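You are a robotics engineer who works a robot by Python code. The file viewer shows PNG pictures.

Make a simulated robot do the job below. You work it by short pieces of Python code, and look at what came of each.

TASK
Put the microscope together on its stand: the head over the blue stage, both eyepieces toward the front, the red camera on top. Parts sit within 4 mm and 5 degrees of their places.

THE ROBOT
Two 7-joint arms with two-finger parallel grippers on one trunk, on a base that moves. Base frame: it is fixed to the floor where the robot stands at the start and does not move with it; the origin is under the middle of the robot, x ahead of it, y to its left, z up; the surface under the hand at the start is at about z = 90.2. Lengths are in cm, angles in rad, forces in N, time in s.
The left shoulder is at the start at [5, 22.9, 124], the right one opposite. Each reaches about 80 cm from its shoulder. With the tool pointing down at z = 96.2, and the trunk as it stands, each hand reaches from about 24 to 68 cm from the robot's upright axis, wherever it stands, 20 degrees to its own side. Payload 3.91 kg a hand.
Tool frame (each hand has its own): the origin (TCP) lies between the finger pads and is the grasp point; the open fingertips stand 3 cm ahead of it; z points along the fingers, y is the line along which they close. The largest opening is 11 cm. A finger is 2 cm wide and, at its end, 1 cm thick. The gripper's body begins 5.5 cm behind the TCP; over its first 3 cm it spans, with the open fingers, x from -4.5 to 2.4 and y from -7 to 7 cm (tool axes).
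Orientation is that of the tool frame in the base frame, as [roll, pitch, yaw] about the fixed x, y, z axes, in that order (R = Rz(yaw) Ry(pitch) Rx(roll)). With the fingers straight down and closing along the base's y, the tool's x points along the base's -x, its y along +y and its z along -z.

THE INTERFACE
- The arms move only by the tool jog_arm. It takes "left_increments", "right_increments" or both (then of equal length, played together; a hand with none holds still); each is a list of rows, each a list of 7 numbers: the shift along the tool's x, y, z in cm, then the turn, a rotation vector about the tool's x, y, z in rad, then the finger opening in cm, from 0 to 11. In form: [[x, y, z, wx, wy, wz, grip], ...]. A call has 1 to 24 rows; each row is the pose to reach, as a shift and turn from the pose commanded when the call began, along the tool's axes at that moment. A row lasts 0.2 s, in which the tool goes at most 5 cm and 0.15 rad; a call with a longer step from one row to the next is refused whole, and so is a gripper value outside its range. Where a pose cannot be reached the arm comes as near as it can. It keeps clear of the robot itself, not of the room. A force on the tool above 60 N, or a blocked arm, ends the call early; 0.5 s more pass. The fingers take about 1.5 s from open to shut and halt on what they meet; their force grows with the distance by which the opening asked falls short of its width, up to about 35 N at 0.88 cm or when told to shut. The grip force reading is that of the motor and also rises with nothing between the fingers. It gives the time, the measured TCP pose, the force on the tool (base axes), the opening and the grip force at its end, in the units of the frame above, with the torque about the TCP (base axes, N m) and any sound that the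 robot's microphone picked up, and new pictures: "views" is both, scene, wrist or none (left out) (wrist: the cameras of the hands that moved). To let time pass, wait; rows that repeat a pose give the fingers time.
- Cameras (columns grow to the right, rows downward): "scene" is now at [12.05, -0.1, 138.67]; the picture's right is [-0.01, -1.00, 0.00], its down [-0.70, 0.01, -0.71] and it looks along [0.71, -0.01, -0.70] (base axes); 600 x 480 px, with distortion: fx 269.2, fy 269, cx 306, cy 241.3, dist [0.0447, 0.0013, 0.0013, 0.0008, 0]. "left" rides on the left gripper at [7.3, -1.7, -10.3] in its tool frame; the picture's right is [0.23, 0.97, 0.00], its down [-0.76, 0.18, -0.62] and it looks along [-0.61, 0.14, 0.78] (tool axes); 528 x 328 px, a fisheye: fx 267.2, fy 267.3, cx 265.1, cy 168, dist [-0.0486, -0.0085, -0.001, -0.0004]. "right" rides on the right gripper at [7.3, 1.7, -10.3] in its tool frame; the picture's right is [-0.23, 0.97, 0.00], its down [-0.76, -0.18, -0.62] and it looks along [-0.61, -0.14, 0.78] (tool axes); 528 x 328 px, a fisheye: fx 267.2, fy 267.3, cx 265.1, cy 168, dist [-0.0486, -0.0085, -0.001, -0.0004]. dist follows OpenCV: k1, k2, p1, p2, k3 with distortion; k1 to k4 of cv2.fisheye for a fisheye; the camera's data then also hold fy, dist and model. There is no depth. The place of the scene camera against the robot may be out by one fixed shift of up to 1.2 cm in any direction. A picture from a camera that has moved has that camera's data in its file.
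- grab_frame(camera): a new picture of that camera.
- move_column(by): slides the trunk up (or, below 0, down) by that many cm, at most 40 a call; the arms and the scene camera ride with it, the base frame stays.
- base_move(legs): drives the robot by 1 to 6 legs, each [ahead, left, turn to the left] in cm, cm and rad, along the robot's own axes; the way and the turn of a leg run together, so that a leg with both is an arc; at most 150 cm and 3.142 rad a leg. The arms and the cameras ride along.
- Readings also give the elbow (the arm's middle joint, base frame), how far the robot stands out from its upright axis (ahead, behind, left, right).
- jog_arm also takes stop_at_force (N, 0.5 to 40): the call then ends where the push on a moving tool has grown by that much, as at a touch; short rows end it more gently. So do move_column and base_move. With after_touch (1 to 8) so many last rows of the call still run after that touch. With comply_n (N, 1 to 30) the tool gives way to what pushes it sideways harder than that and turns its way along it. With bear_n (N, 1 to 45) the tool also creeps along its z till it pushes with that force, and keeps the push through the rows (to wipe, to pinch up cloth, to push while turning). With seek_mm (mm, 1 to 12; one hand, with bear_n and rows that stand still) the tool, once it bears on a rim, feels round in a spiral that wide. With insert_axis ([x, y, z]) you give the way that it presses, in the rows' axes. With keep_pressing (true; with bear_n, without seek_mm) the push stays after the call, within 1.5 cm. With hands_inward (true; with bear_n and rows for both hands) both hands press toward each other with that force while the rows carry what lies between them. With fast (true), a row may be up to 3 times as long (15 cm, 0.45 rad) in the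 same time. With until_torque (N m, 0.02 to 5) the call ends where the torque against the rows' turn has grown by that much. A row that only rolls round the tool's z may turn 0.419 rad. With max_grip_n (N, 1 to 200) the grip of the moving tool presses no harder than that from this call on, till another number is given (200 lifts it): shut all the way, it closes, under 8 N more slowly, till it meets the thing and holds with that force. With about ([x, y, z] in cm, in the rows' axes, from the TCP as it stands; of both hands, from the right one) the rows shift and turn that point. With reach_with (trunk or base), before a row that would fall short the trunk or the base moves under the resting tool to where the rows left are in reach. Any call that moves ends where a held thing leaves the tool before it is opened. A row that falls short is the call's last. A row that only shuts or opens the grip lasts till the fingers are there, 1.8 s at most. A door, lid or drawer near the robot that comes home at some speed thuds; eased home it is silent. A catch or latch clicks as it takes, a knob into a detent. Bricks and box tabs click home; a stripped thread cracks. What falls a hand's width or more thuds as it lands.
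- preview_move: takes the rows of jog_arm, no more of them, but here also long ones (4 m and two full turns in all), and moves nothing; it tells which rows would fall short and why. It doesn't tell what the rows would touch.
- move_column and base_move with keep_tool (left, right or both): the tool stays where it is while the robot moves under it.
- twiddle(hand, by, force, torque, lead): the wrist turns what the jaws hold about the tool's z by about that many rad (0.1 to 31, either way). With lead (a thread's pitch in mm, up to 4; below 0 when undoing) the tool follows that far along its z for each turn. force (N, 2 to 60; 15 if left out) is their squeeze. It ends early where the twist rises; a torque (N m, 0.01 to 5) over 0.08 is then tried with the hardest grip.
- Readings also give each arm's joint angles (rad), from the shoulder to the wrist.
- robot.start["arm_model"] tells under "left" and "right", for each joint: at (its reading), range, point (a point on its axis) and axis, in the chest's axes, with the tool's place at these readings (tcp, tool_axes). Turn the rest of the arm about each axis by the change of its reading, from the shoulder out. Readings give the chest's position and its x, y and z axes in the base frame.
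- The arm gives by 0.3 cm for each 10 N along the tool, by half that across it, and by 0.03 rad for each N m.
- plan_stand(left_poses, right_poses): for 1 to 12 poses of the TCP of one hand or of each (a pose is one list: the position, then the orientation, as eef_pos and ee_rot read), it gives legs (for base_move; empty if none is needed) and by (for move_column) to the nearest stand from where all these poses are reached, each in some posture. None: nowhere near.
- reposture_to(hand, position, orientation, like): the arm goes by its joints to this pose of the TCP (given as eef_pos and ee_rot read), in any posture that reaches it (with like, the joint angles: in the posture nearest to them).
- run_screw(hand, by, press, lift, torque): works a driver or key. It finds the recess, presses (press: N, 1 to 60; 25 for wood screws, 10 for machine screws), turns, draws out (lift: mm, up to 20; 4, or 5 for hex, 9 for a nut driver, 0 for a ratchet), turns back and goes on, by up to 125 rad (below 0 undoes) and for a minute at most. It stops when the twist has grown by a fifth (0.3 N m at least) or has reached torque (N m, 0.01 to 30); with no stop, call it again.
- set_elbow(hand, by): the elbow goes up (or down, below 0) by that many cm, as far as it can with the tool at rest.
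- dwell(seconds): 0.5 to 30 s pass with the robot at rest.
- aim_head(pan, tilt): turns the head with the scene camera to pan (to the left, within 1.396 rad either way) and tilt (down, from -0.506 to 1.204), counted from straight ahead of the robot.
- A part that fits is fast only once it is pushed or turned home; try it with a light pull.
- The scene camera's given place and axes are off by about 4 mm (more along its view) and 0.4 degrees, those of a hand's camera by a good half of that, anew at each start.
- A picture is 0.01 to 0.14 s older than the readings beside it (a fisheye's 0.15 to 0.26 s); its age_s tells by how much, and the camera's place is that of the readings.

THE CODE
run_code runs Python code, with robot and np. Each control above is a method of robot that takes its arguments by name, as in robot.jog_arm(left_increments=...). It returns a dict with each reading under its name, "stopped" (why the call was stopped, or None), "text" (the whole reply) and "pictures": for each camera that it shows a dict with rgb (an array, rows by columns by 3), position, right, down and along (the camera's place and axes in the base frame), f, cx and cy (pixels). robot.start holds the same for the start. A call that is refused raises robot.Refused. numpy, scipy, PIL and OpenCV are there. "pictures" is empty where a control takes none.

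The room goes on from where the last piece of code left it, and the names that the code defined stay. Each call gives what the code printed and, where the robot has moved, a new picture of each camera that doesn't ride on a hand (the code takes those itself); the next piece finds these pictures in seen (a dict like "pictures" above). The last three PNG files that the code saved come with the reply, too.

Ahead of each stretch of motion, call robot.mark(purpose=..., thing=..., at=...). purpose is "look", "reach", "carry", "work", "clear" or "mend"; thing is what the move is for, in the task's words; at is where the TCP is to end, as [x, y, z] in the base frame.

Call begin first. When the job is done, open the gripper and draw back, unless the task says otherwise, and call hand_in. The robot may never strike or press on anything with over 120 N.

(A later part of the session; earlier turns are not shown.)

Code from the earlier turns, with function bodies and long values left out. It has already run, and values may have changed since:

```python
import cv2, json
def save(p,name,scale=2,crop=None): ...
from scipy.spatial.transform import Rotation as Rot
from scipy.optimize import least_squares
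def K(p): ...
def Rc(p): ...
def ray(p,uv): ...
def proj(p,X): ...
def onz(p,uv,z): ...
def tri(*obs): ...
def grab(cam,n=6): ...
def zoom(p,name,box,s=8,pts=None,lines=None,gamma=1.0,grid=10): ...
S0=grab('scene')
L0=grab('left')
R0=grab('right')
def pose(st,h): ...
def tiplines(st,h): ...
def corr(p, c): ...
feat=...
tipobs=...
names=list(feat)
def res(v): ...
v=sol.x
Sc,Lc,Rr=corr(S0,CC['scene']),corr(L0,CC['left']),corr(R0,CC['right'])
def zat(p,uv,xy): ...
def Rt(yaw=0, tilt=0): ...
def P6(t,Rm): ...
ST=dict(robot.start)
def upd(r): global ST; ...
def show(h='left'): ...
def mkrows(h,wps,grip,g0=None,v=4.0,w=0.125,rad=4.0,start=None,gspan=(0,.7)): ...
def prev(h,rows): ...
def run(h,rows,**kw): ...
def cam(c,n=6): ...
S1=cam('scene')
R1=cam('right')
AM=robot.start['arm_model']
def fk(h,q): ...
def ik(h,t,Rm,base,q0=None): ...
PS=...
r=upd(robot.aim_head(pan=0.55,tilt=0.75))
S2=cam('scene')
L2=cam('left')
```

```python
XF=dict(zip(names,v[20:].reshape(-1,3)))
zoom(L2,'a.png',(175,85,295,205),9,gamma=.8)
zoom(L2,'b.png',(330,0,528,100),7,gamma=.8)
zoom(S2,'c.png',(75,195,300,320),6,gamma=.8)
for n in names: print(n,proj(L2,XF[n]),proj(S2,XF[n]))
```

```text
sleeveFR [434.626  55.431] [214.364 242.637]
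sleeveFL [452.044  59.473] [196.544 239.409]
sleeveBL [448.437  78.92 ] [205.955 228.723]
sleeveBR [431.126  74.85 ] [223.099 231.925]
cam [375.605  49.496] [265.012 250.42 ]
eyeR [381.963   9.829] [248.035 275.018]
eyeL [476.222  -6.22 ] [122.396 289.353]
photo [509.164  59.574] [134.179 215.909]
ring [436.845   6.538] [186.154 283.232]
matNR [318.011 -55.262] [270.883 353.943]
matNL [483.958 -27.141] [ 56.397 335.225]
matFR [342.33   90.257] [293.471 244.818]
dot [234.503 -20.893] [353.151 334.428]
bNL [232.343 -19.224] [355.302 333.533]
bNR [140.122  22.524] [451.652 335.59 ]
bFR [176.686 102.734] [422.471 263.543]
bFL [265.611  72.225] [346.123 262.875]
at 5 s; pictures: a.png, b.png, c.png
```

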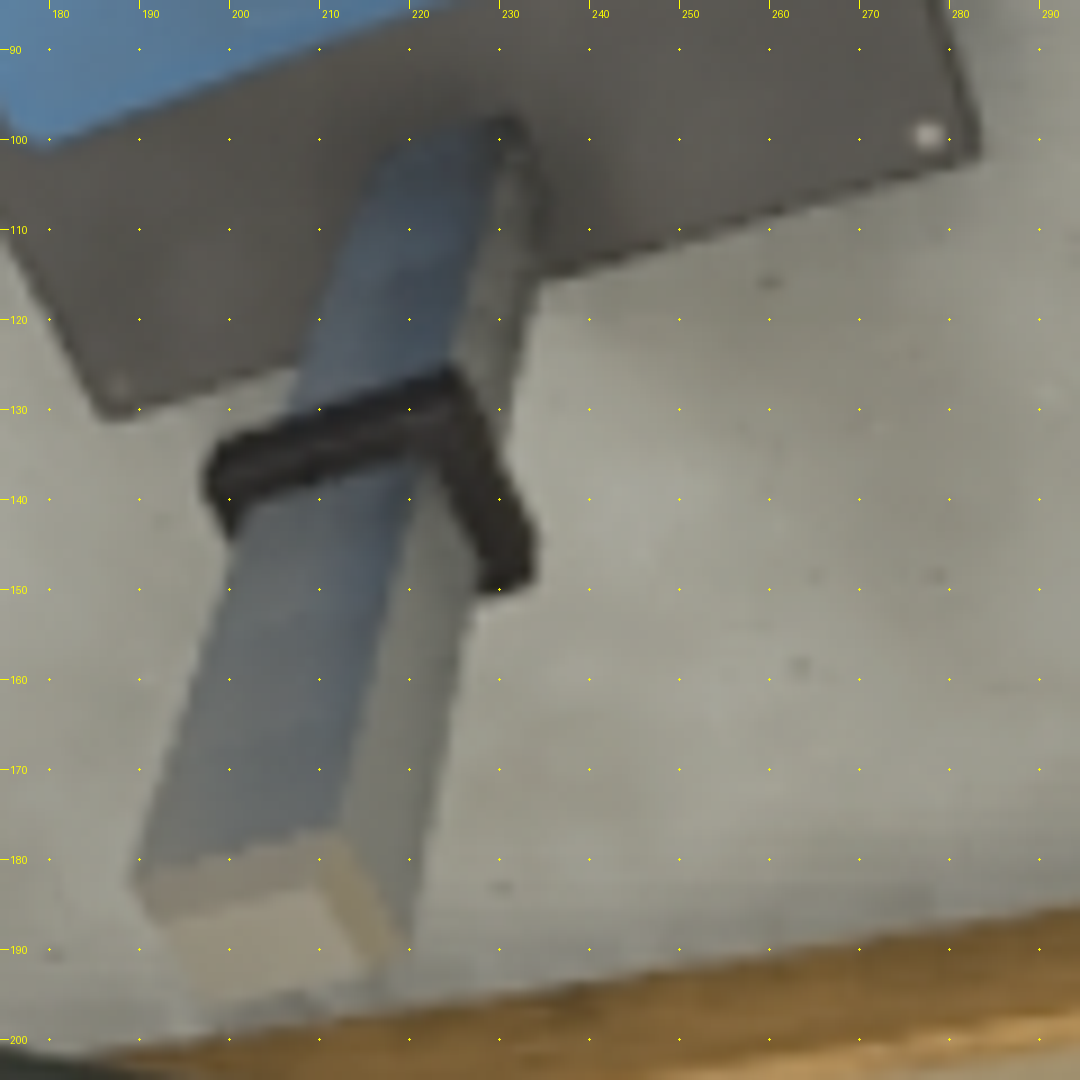

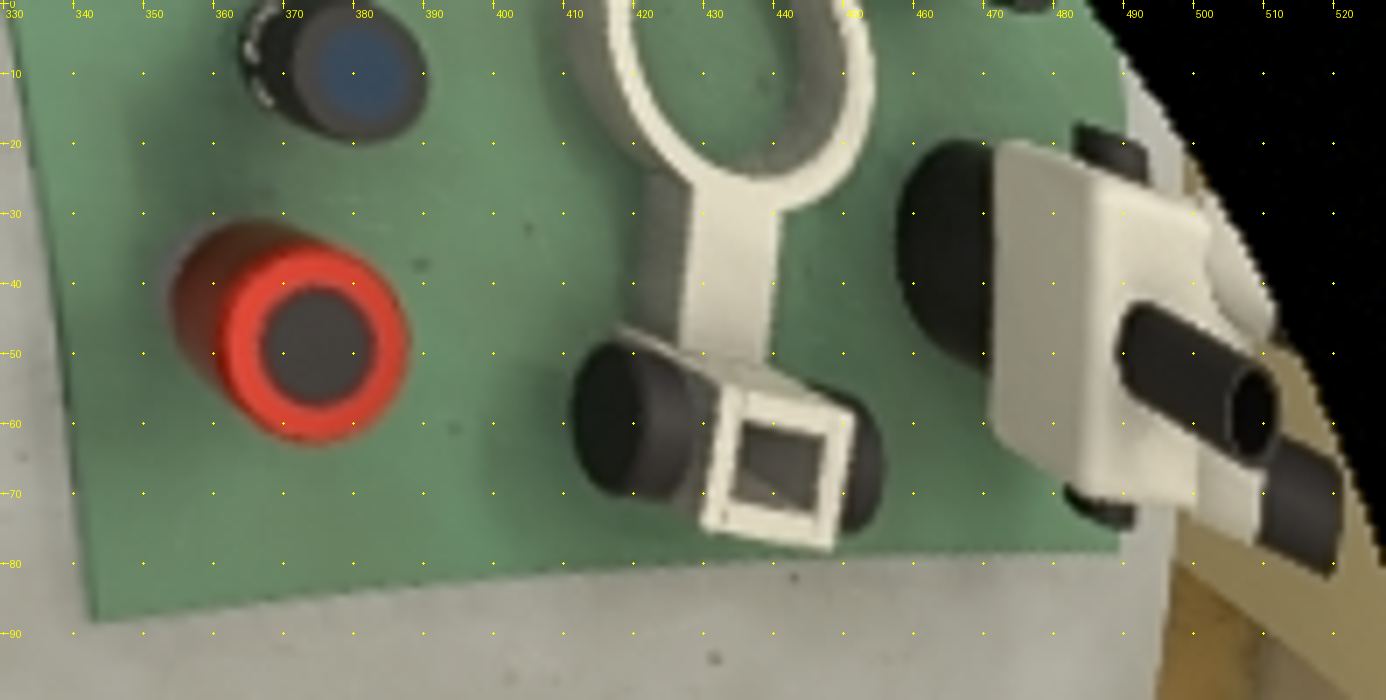

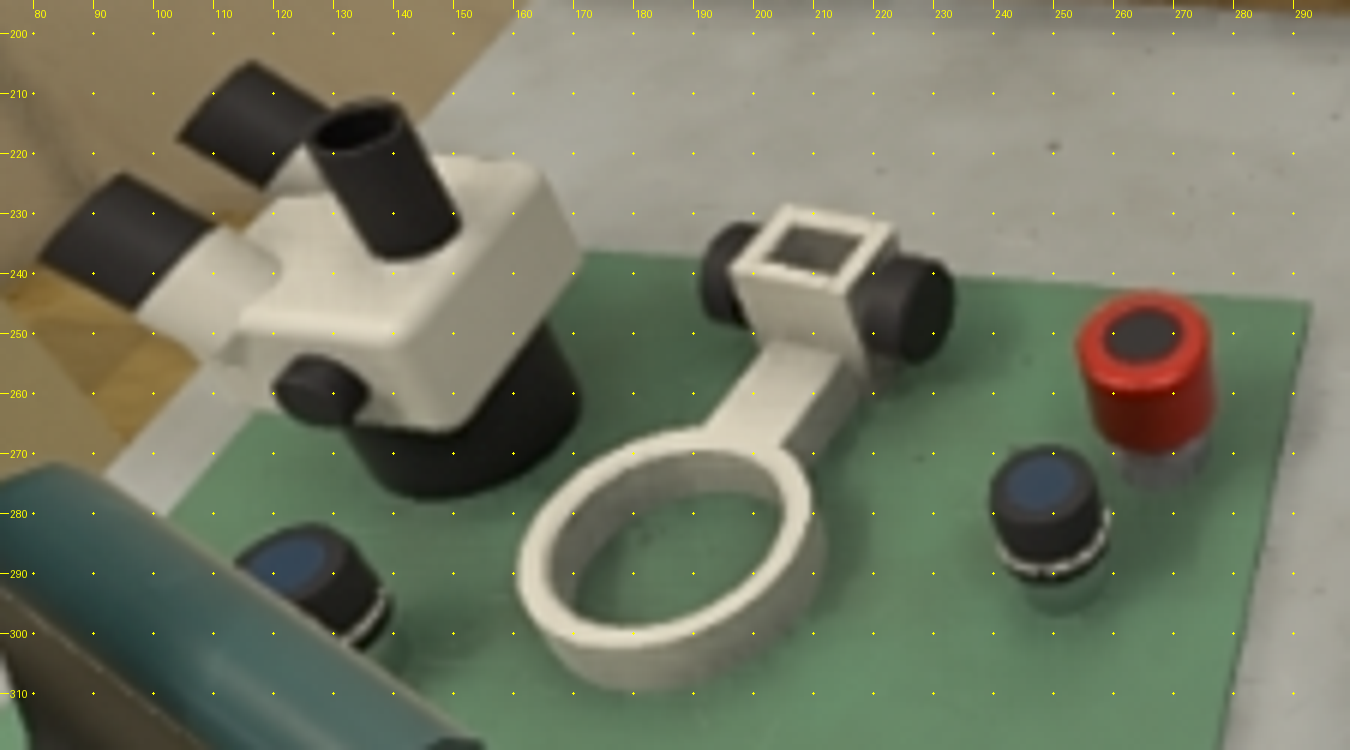

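```python
zoom(S2,'a.png',(300,110,440,270),7,gamma=.8)
zoom(S2,'b.png',(330,235,470,355),8,gamma=.8)
zoom(L2,'c.png',(100,0,300,140),6,gamma=.8)
```

```text
at 5 s; pictures: a.png, b.png, c.png
```

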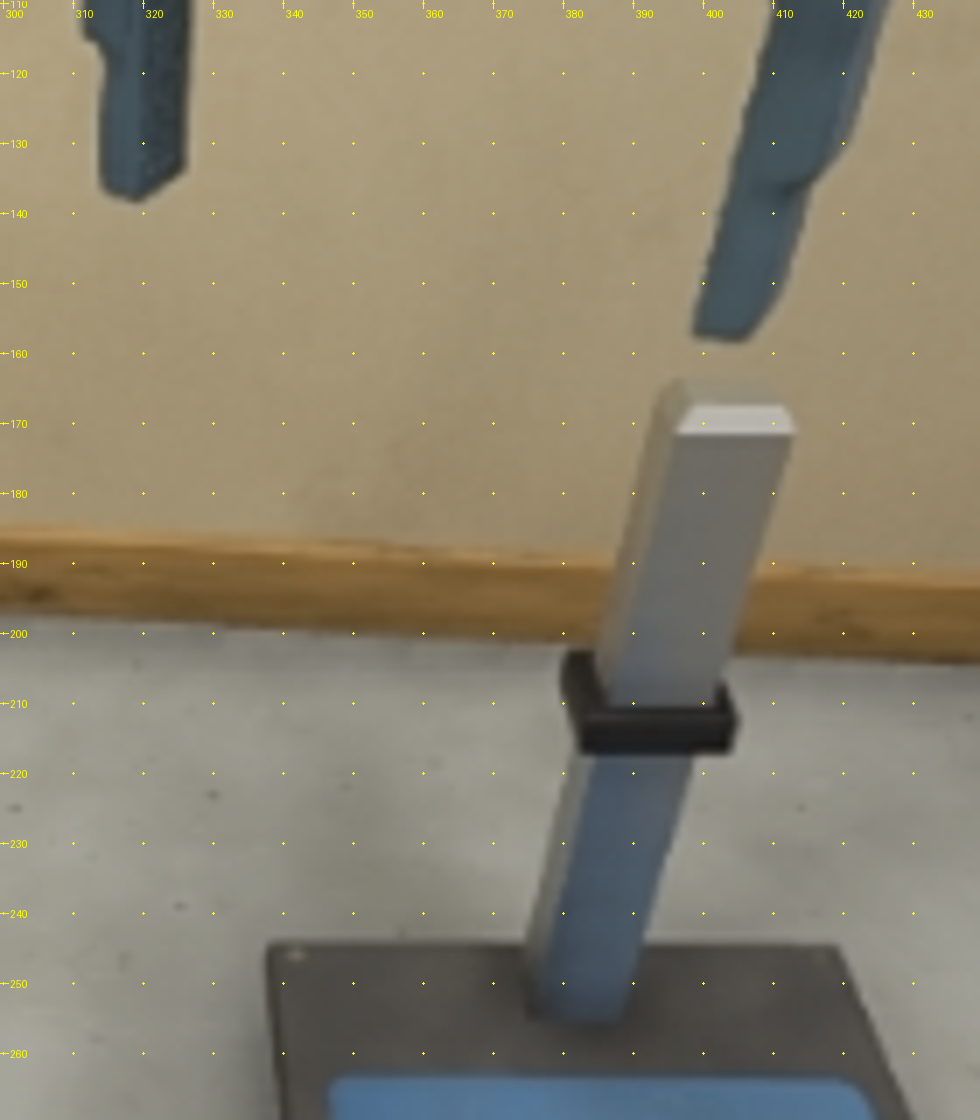

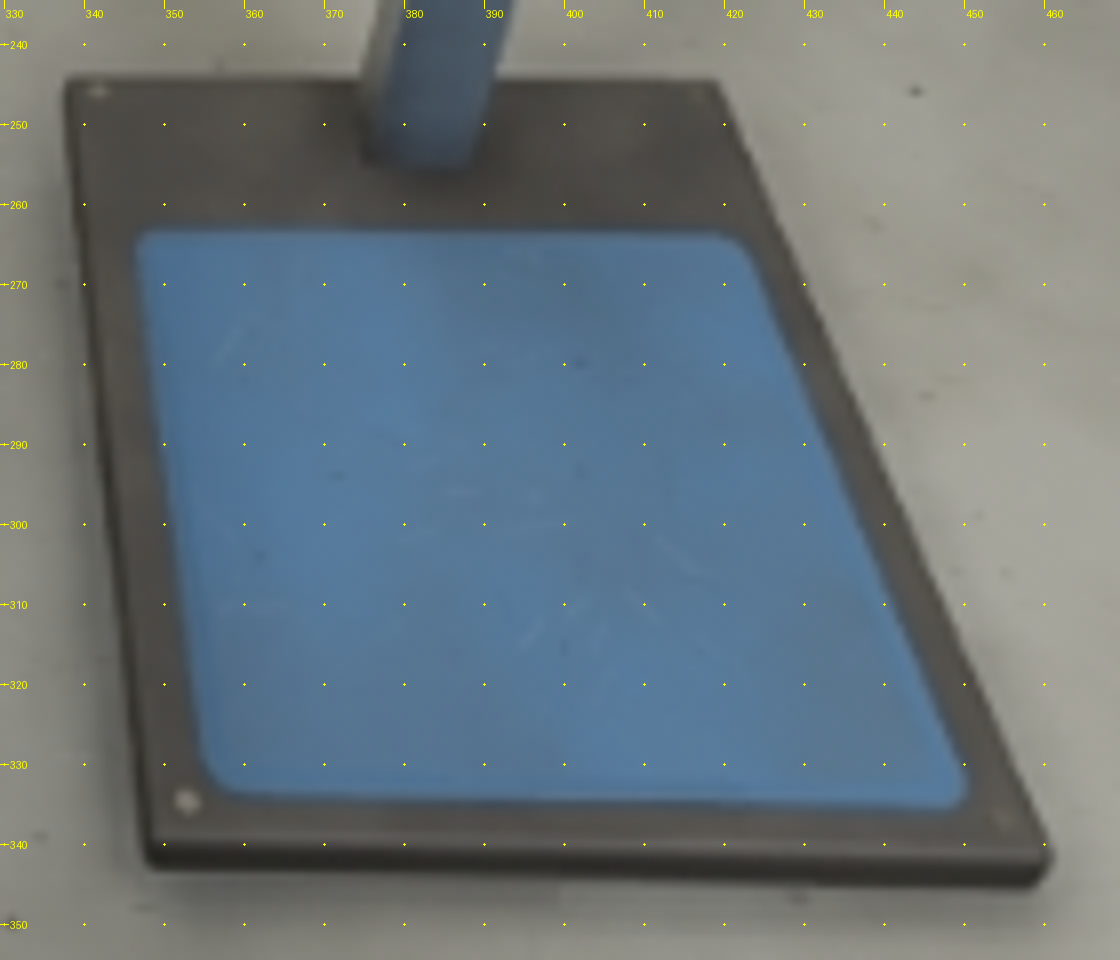

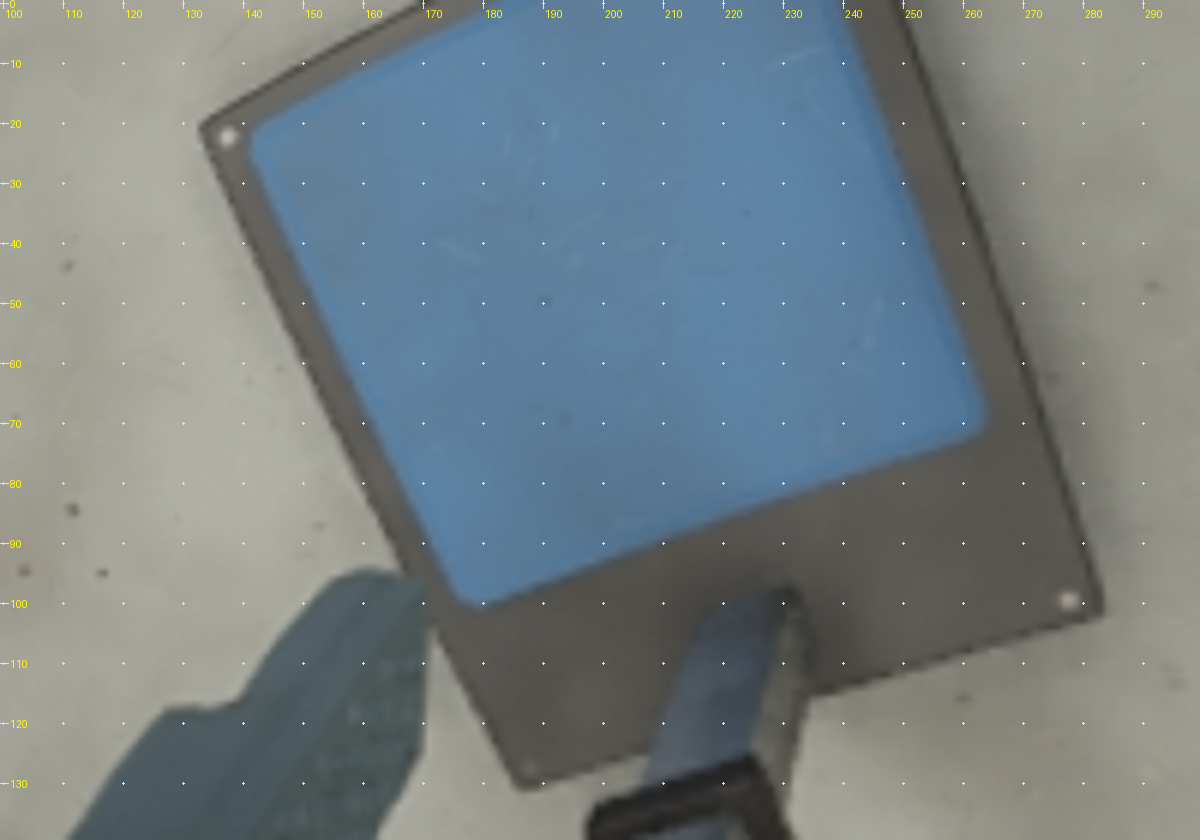

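```python
def Rz(a): c,s=np.cos(np.radians(a)),np.sin(np.radians(a)); return np.array([[c,-s,0],[s,c,0],[0,0,1.]])
VW={'S0':(S0,'scene',robot.start),'L0':(L0,'left',robot.start),'R0':(R0,'right',robot.start),'S1':(S1['raw'],'scene',S1['st']),'S2':(S2['raw'],'scene',S2['st']),'L2':(L2['raw'],'left',L2['st'])}
PAR={};PRI={}
def par(n,v,s): PAR[n]=np.array(v,float); PRI[n]=(np.array(v,float),np.ones(len(v))*np.array(s,float))
par('scene',np.zeros(6),[.6]*3+[.006]*3);par('left',np.zeros(6),[.2]*3+[.004]*3);par('right',np.zeros(6),[.2]*3+[.004]*3)
for k in VW: par('v'+k,np.zeros(6),[.06]*3+[.001]*3)
par('vS2',np.zeros(6),[.25]*3+[.002]*3)
par('tip',[.9,3],[.1,.1]); par('stand',[69.7,-17.5,1],5); par('sd',[1.1,1.5,92.0,113.7,104.9],[.5,.5,1,1,1]); par('dots',[-21.5,1.6,9],2); par('blue',[-21,-4,8.5,92.1],1)
par('br',[68.75,22.13,-14],5); par('bd',[1.9,2.25,97,11,93.4],1); par('matz',[90.45],.15)
OBS=[]
def fs(loc): return lambda P:np.r_[P['stand'][:2],0]+Rz(P['stand'][2])@np.array(loc(P))
def fb(loc): return lambda P:np.r_[P['br'][:2],0]+Rz(P['br'][2])@np.array(loc(P))
def ob(f,sig=.4,**o):
    for k,uv in o.items(): OBS.append((k,f,np.array(uv,float),sig))
def free(n,x0): par(n,x0,50); return lambda P:P[n]
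def onmat(n,x0): par(n,x0[:2],50); return lambda P:np.r_[P[n],P['matz']]
FN={}
for n,(a,b) in dict(sleeveFR=(-1,-1),sleeveFL=(-1,1),sleeveBL=(1,1),sleeveBR=(1,-1)).items(): FN[n]=fb(lambda P,a=a,b=b:[a*P['bd'][0],b*P['bd'][1],P['bd'][2]])
FN['ring']=fb(lambda P:[-P['bd'][3],0,P['bd'][4]])
for n in('cam','eyeR','eyeL','photo'): FN[n]=free(n,XF[n])
for n in('matNR','matNL','matFR'): FN[n]=onmat(n,XF[n])
for n,(a,b) in dict(dot=(0,1),dotNR=(0,-1),dotFL=(1,1),dotFR=(1,-1)).items(): FN[n]=fs(lambda P,a=a,b=b:[P['dots'][a],b*P['dots'][2],P['sd'][2]])
for n,(a,b) in dict(bNL=(0,1),bNR=(0,-1),bFL=(1,1),bFR=(1,-1)).items(): FN[n]=fs(lambda P,a=a,b=b:[P['blue'][a],b*P['blue'][2],P['blue'][3]])
for n,(a,b,c) in dict(ctFL=(-1,1,3),ctFR=(-1,-1,3),ctBL=(1,1,3),ccFL=(-1,1,4),ccFR=(-1,-1,4),ccBL=(1,1,4),cbFL=(-1,1,2),cbFR=(-1,-1,2)).items(): FN[n]=fs(lambda P,a=a,b=b,c=c:[a*P['sd'][0],b*P['sd'][1],P['sd'][c]])
for n,o in feat.items(): ob(FN[n],.7 if n[0]=='b' or n=='ring' else .4,**{k+'0':uv for k,uv in o.items()})
def ftip(view,h,sx,sy):
    s=VW[view][2]; t,Rm=pose(s,h); g=s[h+'_finger_gap']/2
    return lambda P:t+Rm@[sx*P['tip'][0],sy*g,P['tip'][1]]
for c,h,sx,sy,uv in tipobs: ob(ftip(c+'0',h,sx,sy),.9,**{c+'0':uv})
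for c,h,sx,sy,uv in tipobs:
    if c=='L': ob(ftip('L2',h,sx,sy),.9,L2=uv)
for sx,sy,uv in[(-1,1,(326.3,134)),(1,1,(319.5,138.3)),(1,-1,(398.3,157.7))]: ob(ftip('S2','left',sx,sy),.8,S2=uv)
new={'sleeveFR':dict(L2=(432.7,54.5),S2=(215,243)),'sleeveFL':dict(L2=(451.7,58.5),S2=(196,239.5)),'sleeveBL':dict(L2=(448.6,78.3),S2=(205.5,228.5)),'sleeveBR':dict(L2=(429.4,75),S2=(223.5,231.7)),
'cam':dict(L2=(374.8,49),S2=(265,250.4)),'eyeR':dict(L2=(381.2,9.7),S2=(248,275)),'eyeL':dict(S2=(122.3,288.5)),'photo':dict(L2=(508.5,58.7),S2=(133.7,215.7)),
'matFR':dict(L2=(342.7,88.6),S2=(292.8,244.8)),'dot':dict(S2=(352.9,334.6)),'dotNR':dict(S2=(454.8,336.8),L2=(137.4,22.2)),'dotFL':dict(S2=(341.7,245.8),L2=(277.6,99.5)),'dotFR':dict(L2=(187.8,127.6),S2=(416.5,246.3)),
'ctFL':dict(L2=(212.3,176.8),S2=(396,171.4),S1=(382.4,135.3),L0=(37,191.3)),'ctFR':dict(L2=(189,182.3),S2=(413.3,171.3),S1=(397,135),L0=(27.8,186.3)),'ctBL':dict(L2=(220.3,189.3)),
'ccFL':dict(L2=(221.7,135),S2=(386.7,210.4),S1=(375.3,172.3),L0=(60,160.3)),'ccFR':dict(L2=(202,141),S2=(401.7,210.4),S1=(388.3,172)),'ccBL':dict(L2=(228,147)),
'cbFL':dict(L2=(230.7,97.7)),'cbFR':dict(S2=(388.5,255.5),S1=(377.3,216.7))}
for n,o in new.items(): ob(FN[n],.8 if n[:2]=='cb' else .4,**o)
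def V(k,P=None):
    P=P or PAR; p=corr(VW[k][0],P[VW[k][1]]+P['v'+k]); return p
def solve():
    ks=list(PAR); idx=np.cumsum([0]+[len(PAR[k]) for k in ks])
    un=lambda x:{k:x[idx[i]:idx[i+1]] for i,k in enumerate(ks)}
    by={k:[o for o in OBS if o[0]==k] for k in VW}
    def f(x):
        P=un(x); r=[]
        for k,os_ in by.items():
            if os_: r.append(((proj(V(k,P),np.array([o[1](P) for o in os_]))-np.array([o[2] for o in os_]))/np.array([o[3] for o in os_])[:,None]).ravel())
        r+=[(P[k]-PRI[k][0])/PRI[k][1] for k in ks]
        return np.concatenate(r)
    s=least_squares(f,np.concatenate([PAR[k] for k in ks]),x_scale=np.concatenate([np.minimum(PRI[k][1],.3) for k in ks]),loss='soft_l1',f_scale=2)
    PAR.update(un(s.x)); sd=un(np.sqrt(np.diag(np.linalg.inv(s.jac.T@s.jac))))
    print('rms',np.sqrt(np.mean(s.fun**2)),'max',abs(s.fun).max())
    for k in ks: print(k,PAR[k],'+-',sd[k])
solve()
```

```text
rms 0.6050964466426633 max 2.0417068359589052
scene [-0.519 -0.295  1.14  -0.012 -0.004  0.003] +- [0.12  0.121 0.103 0.002 0.002 0.002]
left [-0.06  -0.175  0.096  0.003  0.003  0.001] +- [0.066 0.073 0.085 0.002 0.002 0.001]
right [ 0.083 -0.084 -0.17   0.002  0.002 -0.   ] +- [0.071 0.087 0.104 0.002 0.002 0.002]
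vS0 [-0.004 -0.003  0.001 -0.     0.     0.   ] +- [0.054 0.054 0.058 0.001 0.001 0.001]
vL0 [ 0.081 -0.015 -0.021  0.001 -0.    -0.   ] +- [0.06  0.047 0.052 0.001 0.001 0.001]
vR0 [ 0.007 -0.007 -0.014  0.     0.    -0.   ] +- [0.058 0.058 0.059 0.001 0.001 0.001]
vS1 [-0.004 -0.003  0.001  0.    -0.     0.   ] +- [0.054 0.055 0.059 0.001 0.001 0.001]
vS2 [ 0.053  0.055  0.116  0.    -0.    -0.   ] +- [0.106 0.104 0.092 0.002 0.002 0.001]
vL2 [-0.091 -0.     0.03  -0.     0.001  0.001] +- [0.061 0.046 0.053 0.001 0.001 0.001]
tip [0.892 2.907] +- [0.018 0.087]
stand [ 69.379 -17.45    0.898] +- [0.102 0.067 0.126]
sd [  1.025   1.515  91.876 113.588 104.962] +- [0.027 0.02  0.156 0.11  0.127]
dots [-21.036   1.942   9.007] +- [0.074 0.087 0.039]
blue [-20.883  -3.755   8.575  91.929] +- [0.101 0.133 0.055 0.179]
br [ 68.894  22.161 -14.102] +- [0.127 0.079 0.449]
bd [ 1.946  2.298 96.733 11.199 93.251] +- [0.027 0.027 0.134 0.14  0.235]
matz [90.353] +- [0.121]
cam [64.08   8.909 97.071] +- [0.121 0.066 0.157]
eyeR [57.917 11.526 96.319] +- [0.106 0.063 0.152]
eyeL [54.248 34.476 96.248] +- [0.157 0.16  0.217]
photo [ 64.484  33.167 105.704] +- [0.142 0.119 0.148]
matNR [44.977  5.995] +- [0.087 0.076]
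matNL [48.18 45.88] +- [0.118 0.156]
matFR [72.751  3.741] +- [0.145 0.082]
at 5 s; pictures: none, as the robot has not moved
```

```python
CC={'scene':PAR['scene']+PAR['vS2'],'left':PAR['left'].copy(),'right':PAR['right'].copy()}
def boxl(t,Rm,lo,hi):
    c=np.array([[x,y,z] for x in(lo[0],hi[0]) for y in(lo[1],hi[1]) for z in(lo[2],hi[2])])@np.array(Rm).T+t
    return [np.linspace(c[i],c[j],5) for i in range(8) for j in range(i) if bin(i^j).count('1')==1]
def circ(c,r,ax=(0,0,1),n=40):
    ax=np.array(ax,float);ax/=np.linalg.norm(ax);a=np.cross(ax,[1,0,0] if abs(ax[0])<.9 else [0,1,0]);a/=np.linalg.norm(a);b=np.cross(ax,a);th=np.linspace(0,2*np.pi,n)
    return np.array(c)+r*(np.outer(np.cos(th),a)+np.outer(np.sin(th),b))
t,Rm=pose(ST,'left')
zoom(V('S2'),'a.png',(290,0,460,170),6,lines=boxl(t,Rm,(-2.4,-6,-13),(2.4,6,-5.5))+tiplines(ST,'left'),gamma=.7)
print('near right top',tri((V('S0'),(161,210.5)),(V('L0'),(324.5,155.5)),(V('L2'),(486.5,25.5)),(V('S2'),(140,249.5))))
print('far right top',tri((V('S0'),(177,188.5)),(V('L0'),(303.5,192.5)),(V('L2'),(484.5,70)),(V('S2'),(164,222.5))))
def brp(x,y,z): return np.r_[PAR['br'][:2],0]+Rz(PAR['br'][2])@[x,y,z]
Rg=Rt(-14.1,20); G=brp(-4.9,0,93.9); print(G,[G+Rg@[x,6.2,z] for x in(-3,3) for z in(-5.5,-13)])
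pre=G+np.array([0,0,9.])+Rz(-14.1)@[-2,0,0]
rows=mkrows('left',[(pre+[-1,-2,9],Rg),(pre,Rg)],6,g0=11,rad=8); prev('left',rows); print(pre)
```

```text
near right top (array([ 59.845,  31.622, 101.098]), [array([-0.5, -0.1]), array([-0. ,  0.3]), array([ 0.2, -0.1]), array([0.9, 0.3])])
far right top (array([ 68.733,  31.047, 100.617]), [array([0.4, 0.4]), array([ 0.2, -0.3]), array([0.4, 0.2]), array([ 0.1, -0.4])])
[64.141 23.355 93.9  ] [array([ 66.562,  29.14 , 100.094]), array([ 64.074,  29.765, 107.142]), array([61.093, 30.513, 98.042]), array([ 58.605,  31.138, 105.09 ])]
12 rows: every row is in reach
[ 62.202  23.842 102.9  ]
at 5 s; pictures: scene, a.png
```

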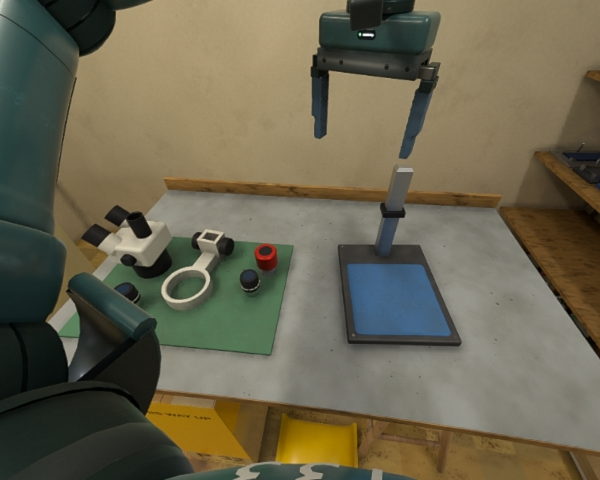

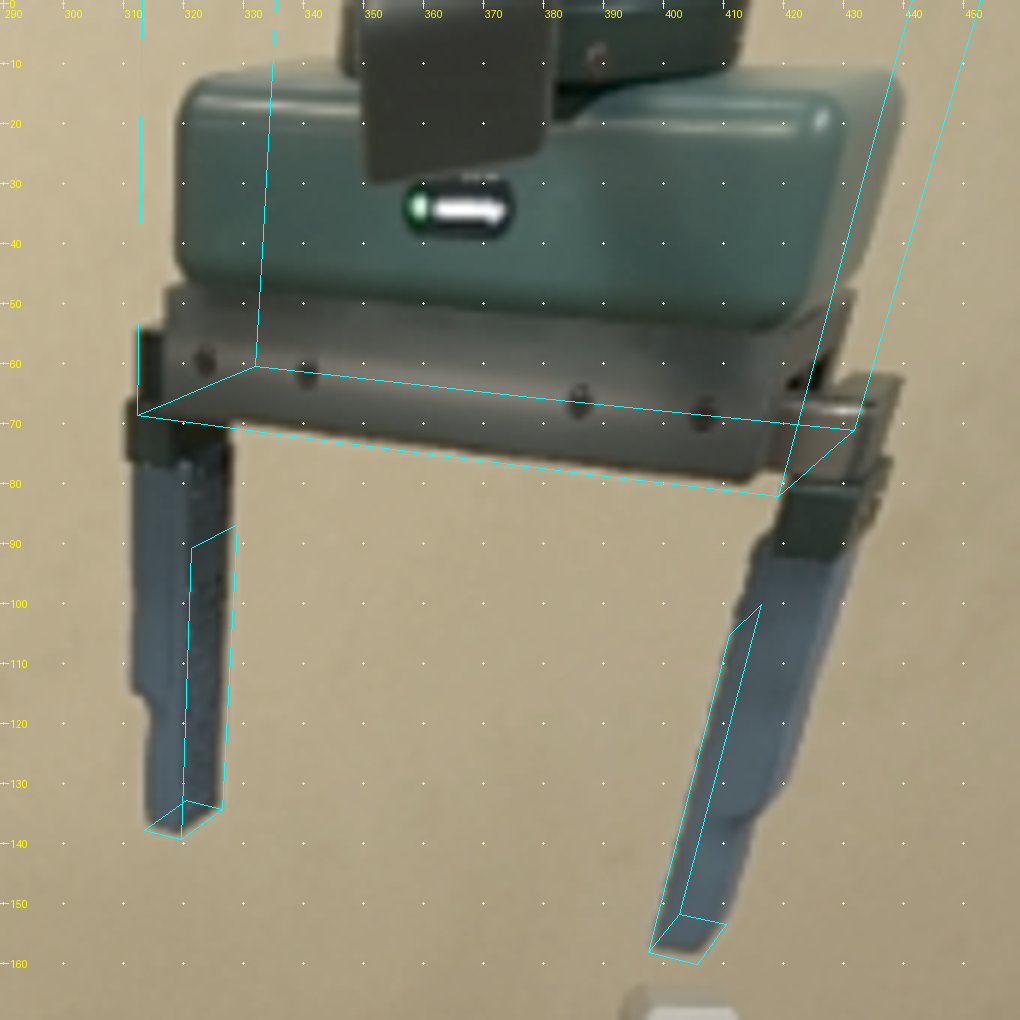

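```python
robot.mark(purpose='reach',thing='head holder of the stand',at=[float(x) for x in G])
run('left',rows)
L3=cam('left');S3=cam('scene')
def brlines(t,Rm):
    # t: sleeve centre at bottom
    return boxl(t,Rm,(-1.95,-2.3,0),(1.95,2.3,6.4))+boxl(t,Rm,(-6.7,-1.5,0),(-1.95,1.5,2.9))+[circ(t+Rm@[-PAR['bd'][3],0,2.9],r,Rm[:,2]) for r in(3.75,4.7)]
zoom(L3,'a.png',(0,0,528,328),2.6,grid=20)
zoom(L3,'b.png',(130,0,400,210),5,lines=brlines(brp(0,0,90.35),Rz(PAR['br'][2]))+tiplines(ST,'left'))
```

```text
t 8.1 stopped: None | pos [62.29, 23.92, 103.04] rot [-3.14, 0.347, 2.897] F [-0.4, 0.4, -0.4] T [0.02, -0.03, -0.02] gap 6.01 grip 0.0
  q [2.051, 1.943, -2.053, 2.231, -1.92, 1.363, -2.527] elbow [34.58, 46.63, 118.87]
  > left joints allow a turn about the tool's z of: [0.524, -5.76]
at 8 s; pictures: scene, a.png, b.png
```

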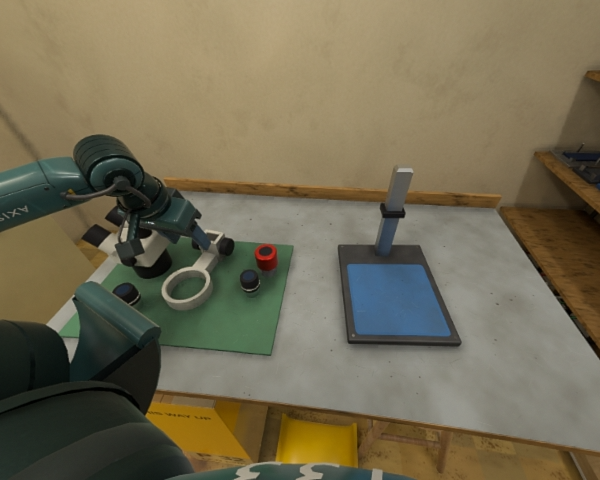

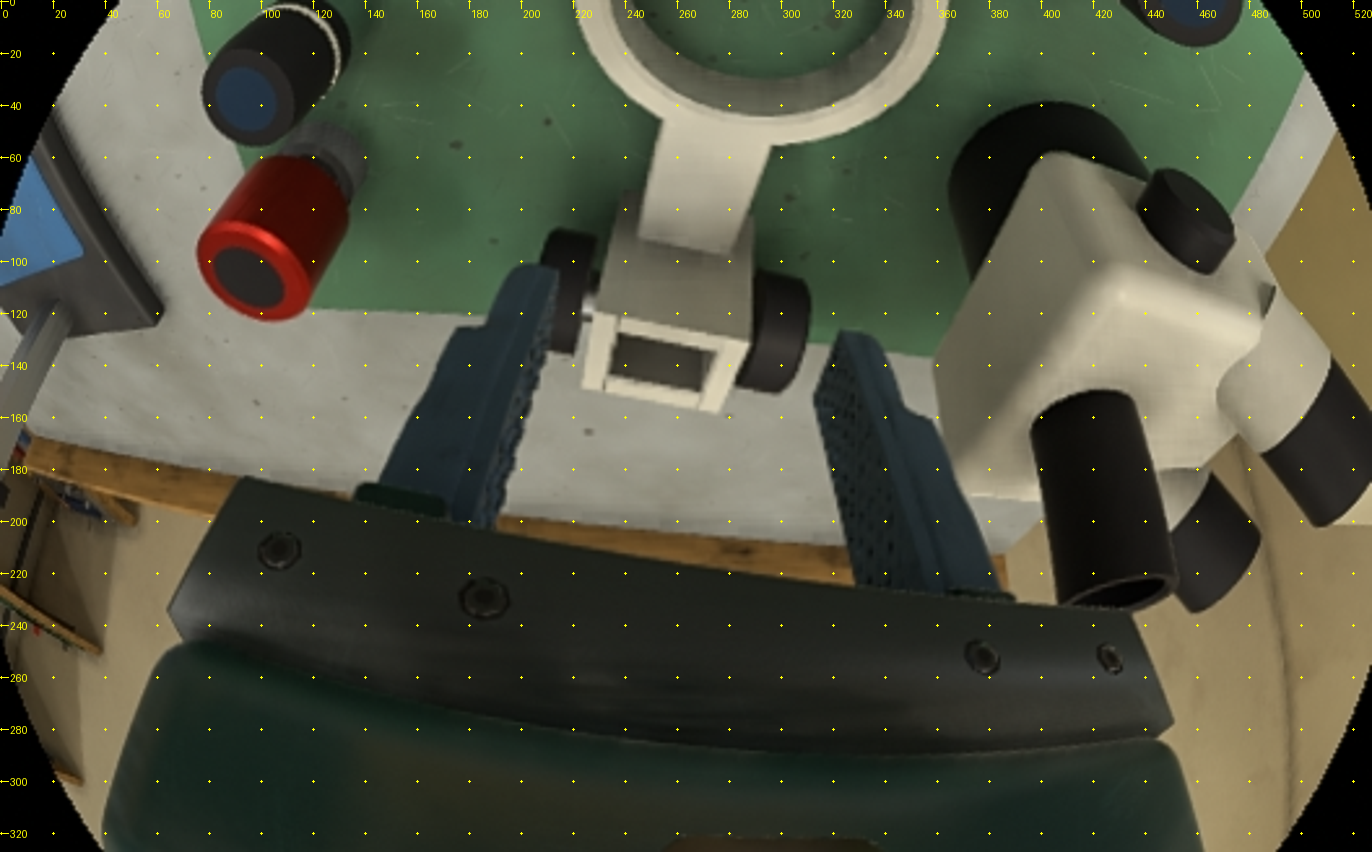

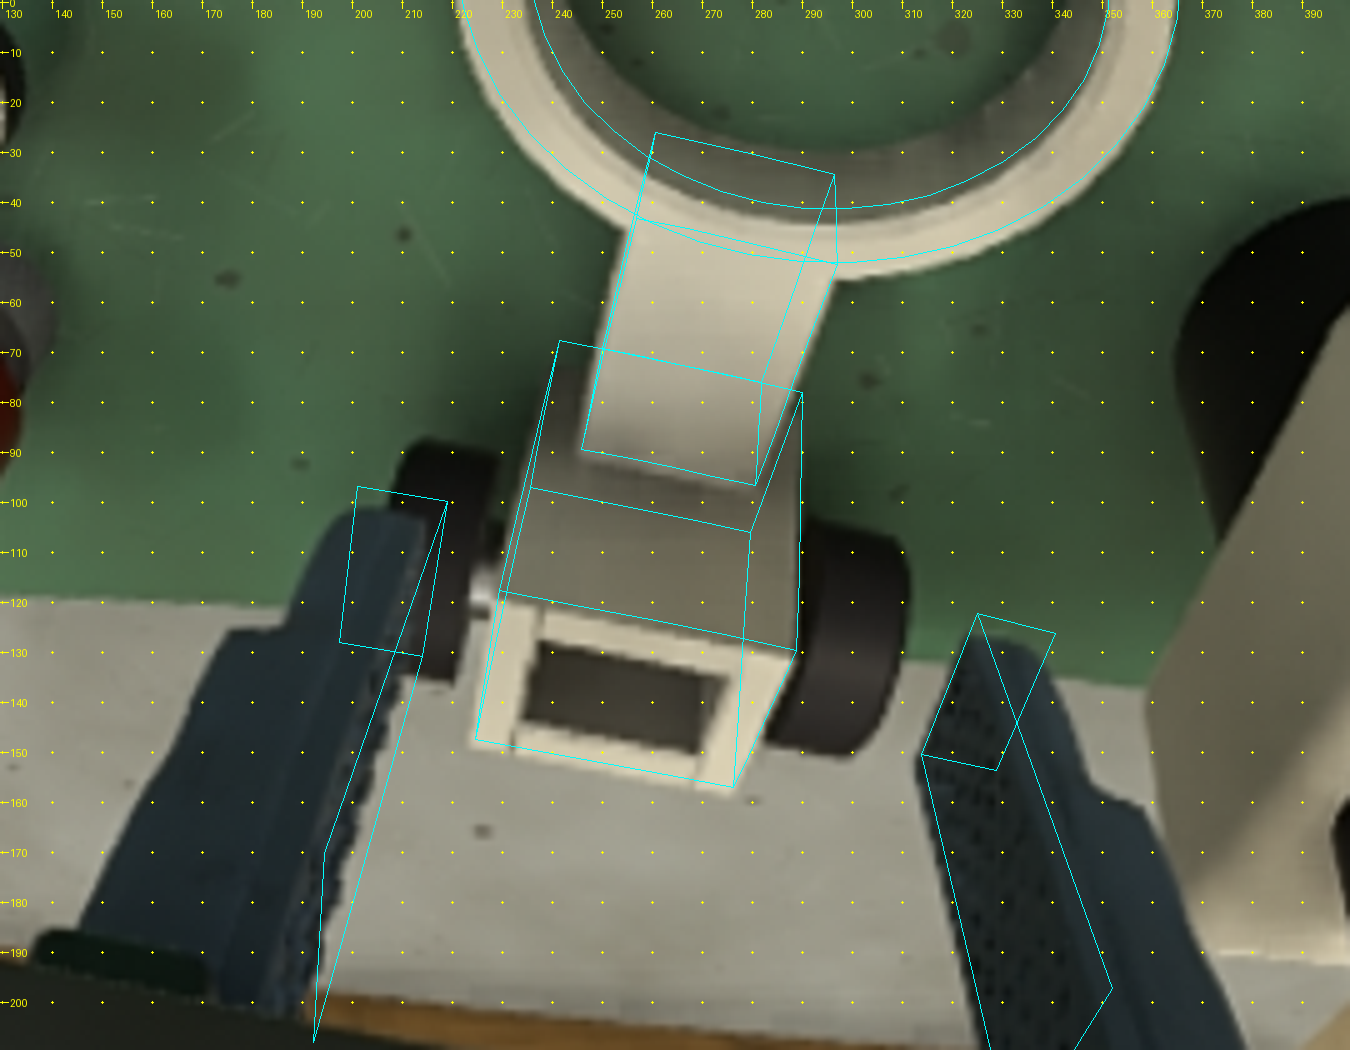

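```python
def addview(k,p): VW[k]=(p['raw'],p['cam'],p['st']); par('v'+k,np.zeros(6),[.07]*3+[.0015]*3)
addview('L3',L3)
for n,uv in dict(sleeveFR=(228.3,119.3),sleeveFL=(288.7,131.5),sleeveBL=(276,158.7),sleeveBR=(223,148.8),cam=(95,106.3),eyeR=(94.4,37.7)).items(): ob(FN[n],.5,L3=uv)
par('arm',[1.5,-6.7],.5)
ob(fb(lambda P:[-P['bd'][0],-P['arm'][0],P['bd'][4]]),.6,L3=(245.3,90.5),L0=(254.7,149.3),L2=(426.5,50.3),S2=(214.7,254))
ob(fb(lambda P:[-P['bd'][0],P['arm'][0],P['bd'][4]]),.6,L3=(280.7,97.8),L0=(270,154.5),S2=(202,251.7))
ob(fb(lambda P:[P['arm'][1],-P['arm'][0],P['bd'][4]]),.6,L3=(254.7,45.7),L0=(264.5,131),L2=(428.6,26),S2=(204.7,269))
ob(fb(lambda P:[P['arm'][1],P['arm'][0],P['bd'][4]]),.6,L3=(296.5,55.5),L0=(279.7,138),L2=(441,30),S2=(191.7,265.5))
for sx,sy,uv in[(1,-1,(214.5,103.5)),(1,1,(324,126.7)),(-1,1,(312.3,152.5))]: ob(ftip('L3','left',sx,sy),.9,L3=uv)
solve(); CC={'scene':PAR['scene']+PAR['vS2'],'left':PAR['left'].copy(),'right':PAR['right'].copy()}
Rg=Rt(PAR['br'][2],20); G=brp(-4.9,0,93.9)
rows=mkrows('left',[(G+[-.3,0,4],Rg),(G,Rg)],5,g0=6,v=2.5); prev('left',rows); print(G)
zoom(L3,'a.png',(350,20,528,250),5,gamma=.7);zoom(L3,'b.png',(60,0,160,130),8,gamma=.6)
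```

```text
rms 0.6629199711615416 max 2.8195004462956303
scene [-0.529 -0.31   1.106 -0.011 -0.004  0.003] +- [0.114 0.123 0.104 0.002 0.002 0.002]
left [-0.013 -0.196  0.061  0.001  0.002  0.002] +- [0.055 0.074 0.078 0.002 0.002 0.001]
right [ 0.088 -0.062 -0.204  0.001  0.002  0.   ] +- [0.07  0.089 0.106 0.002 0.002 0.002]
vS0 [-0.004 -0.006 -0.001 -0.     0.     0.   ] +- [0.053 0.054 0.058 0.001 0.001 0.001]
vL0 [ 0.046  0.008 -0.018  0.    -0.    -0.001] +- [0.05  0.044 0.05  0.001 0.001 0.001]
vR0 [ 0.008 -0.006 -0.017  0.     0.     0.   ] +- [0.058 0.058 0.059 0.001 0.001 0.001]
vS1 [-0.003 -0.     0.002  0.    -0.     0.   ] +- [0.054 0.055 0.059 0.001 0.001 0.001]
vS2 [ 0.049  0.055  0.137  0.001  0.    -0.   ] +- [0.106 0.104 0.092 0.002 0.002 0.001]
vL2 [-0.13   0.028  0.024 -0.001  0.001  0.001] +- [0.057 0.044 0.051 0.001 0.001 0.001]
tip [0.9   2.849] +- [0.016 0.089]
stand [ 69.437 -17.481   0.857] +- [0.089 0.062 0.119]
sd [  1.028   1.518  91.879 113.623 104.996] +- [0.027 0.019 0.141 0.103 0.118]
dots [-21.039   1.982   9.017] +- [0.071 0.079 0.036]
blue [-20.889  -3.728   8.586  91.932] +- [0.1   0.13  0.053 0.162]
br [ 68.993  22.203 -14.227] +- [0.09  0.041 0.238]
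bd [ 1.967  2.336 96.741 11.165 93.169] +- [0.021 0.018 0.098 0.103 0.111]
matz [90.346] +- [0.114]
cam [64.175  8.916 97.069] +- [0.079 0.052 0.107]
eyeR [58.077 11.56  96.236] +- [0.071 0.047 0.108]
eyeL [54.341 34.525 96.242] +- [0.146 0.148 0.212]
photo [ 64.571  33.2   105.73 ] +- [0.128 0.105 0.14 ]
matNR [45.04   6.008] +- [0.076 0.071]
matNL [48.264 45.946] +- [0.1  0.13]
matFR [72.874  3.736] +- [0.119 0.071]
vL3 [ 0.066 -0.081  0.     0.001  0.     0.   ] +- [0.054 0.05  0.059 0.001 0.001 0.001]
arm [ 1.566 -6.593] +- [0.023 0.049]
6 rows: every row is in reach
[64.244 23.407 93.9  ]
at 8 s; pictures: scene, a.png, b.png
```

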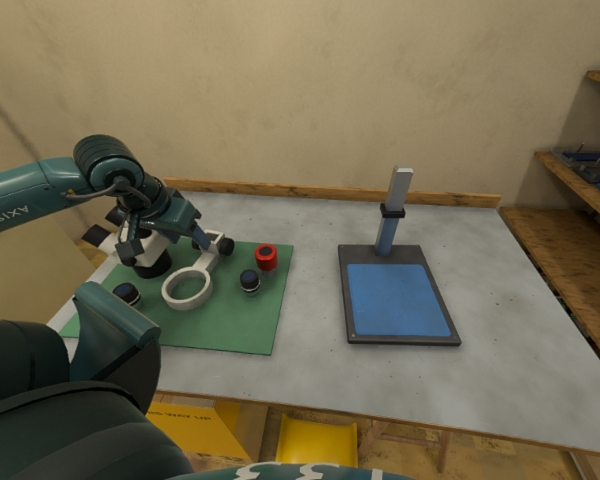

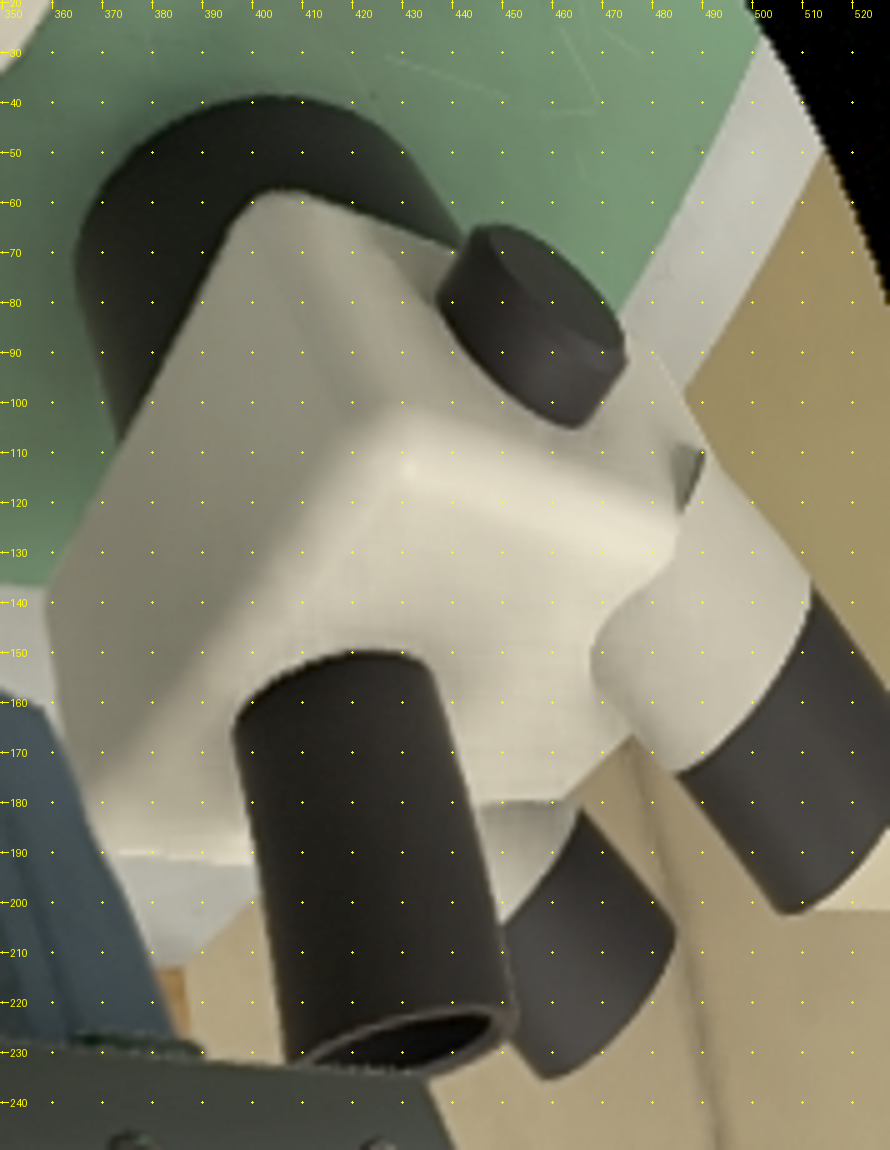

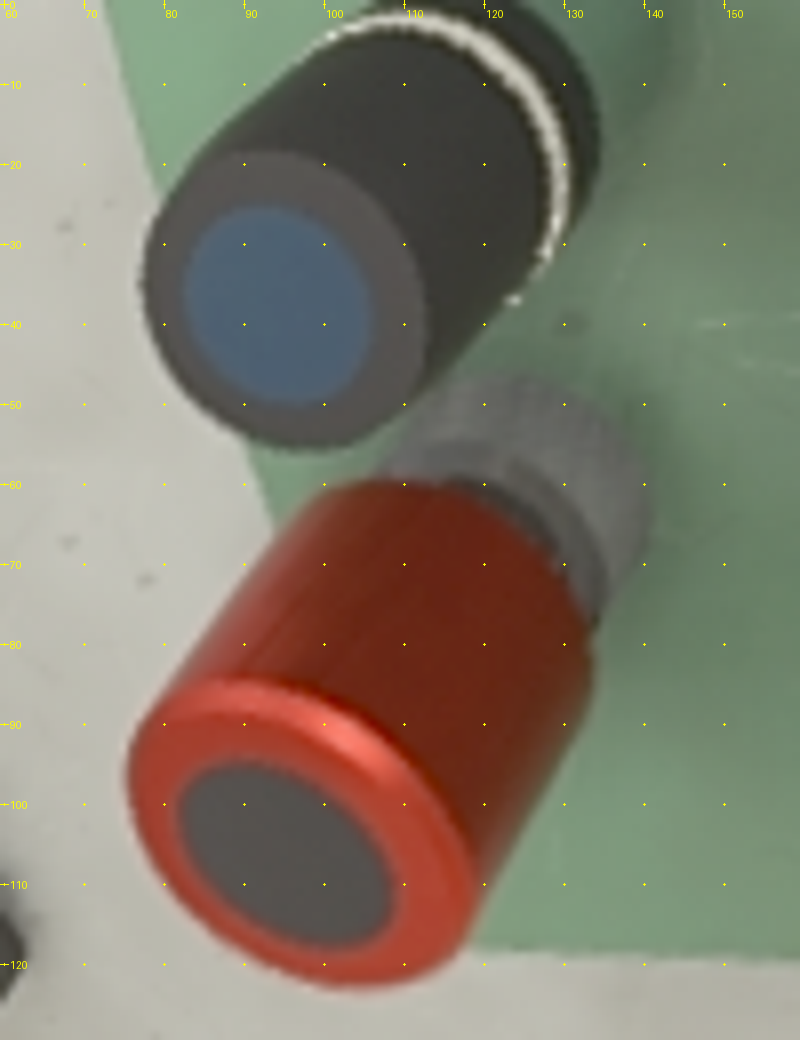

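```python
run('left',rows)
L4=cam('left')
if ST['stopped'] is None and np.linalg.norm(ST['left_contact_force'])<3 and np.linalg.norm(np.array(ST['left_eef_pos'])-G)<.4:
    run('left',[[0,0,0,0,0,0,0]])
L5=cam('left')
bl=brlines(brp(0,0,90.35),Rz(PAR['br'][2]))
zoom(L4,'a.png',(100,0,440,240),4,lines=bl,grid=20)
zoom(L5,'b.png',(100,0,440,240),4,lines=bl,grid=20)
```

```text
t 9.6 stopped: None | pos [64.25, 23.37, 93.91] rot [3.141, 0.353, 2.896] F [0.4, -0.3, 1.4] T [0.01, 0.0, 0.01] gap 4.91 grip 0.2
  q [1.765, 1.772, -2.173, 2.086, -2.073, 0.965, -2.377] elbow [38.49, 45.68, 122.17]
  > left joints allow a turn about the tool's z of: [0.524, -5.411]
t 10.4 stopped: None | pos [64.23, 23.4, 93.91] rot [3.141, 0.353, 2.896] F [0.2, -0.7, 2.3] T [0.03, -0.06, -0.04] gap 3.19 grip 34.8
  q [1.765, 1.773, -2.173, 2.087, -2.073, 0.965, -2.379] elbow [38.33, 45.68, 121.78]
  > left joints allow a turn about the tool's z of: [0.524, -5.411]
at 10 s; pictures: scene, a.png, b.png
```

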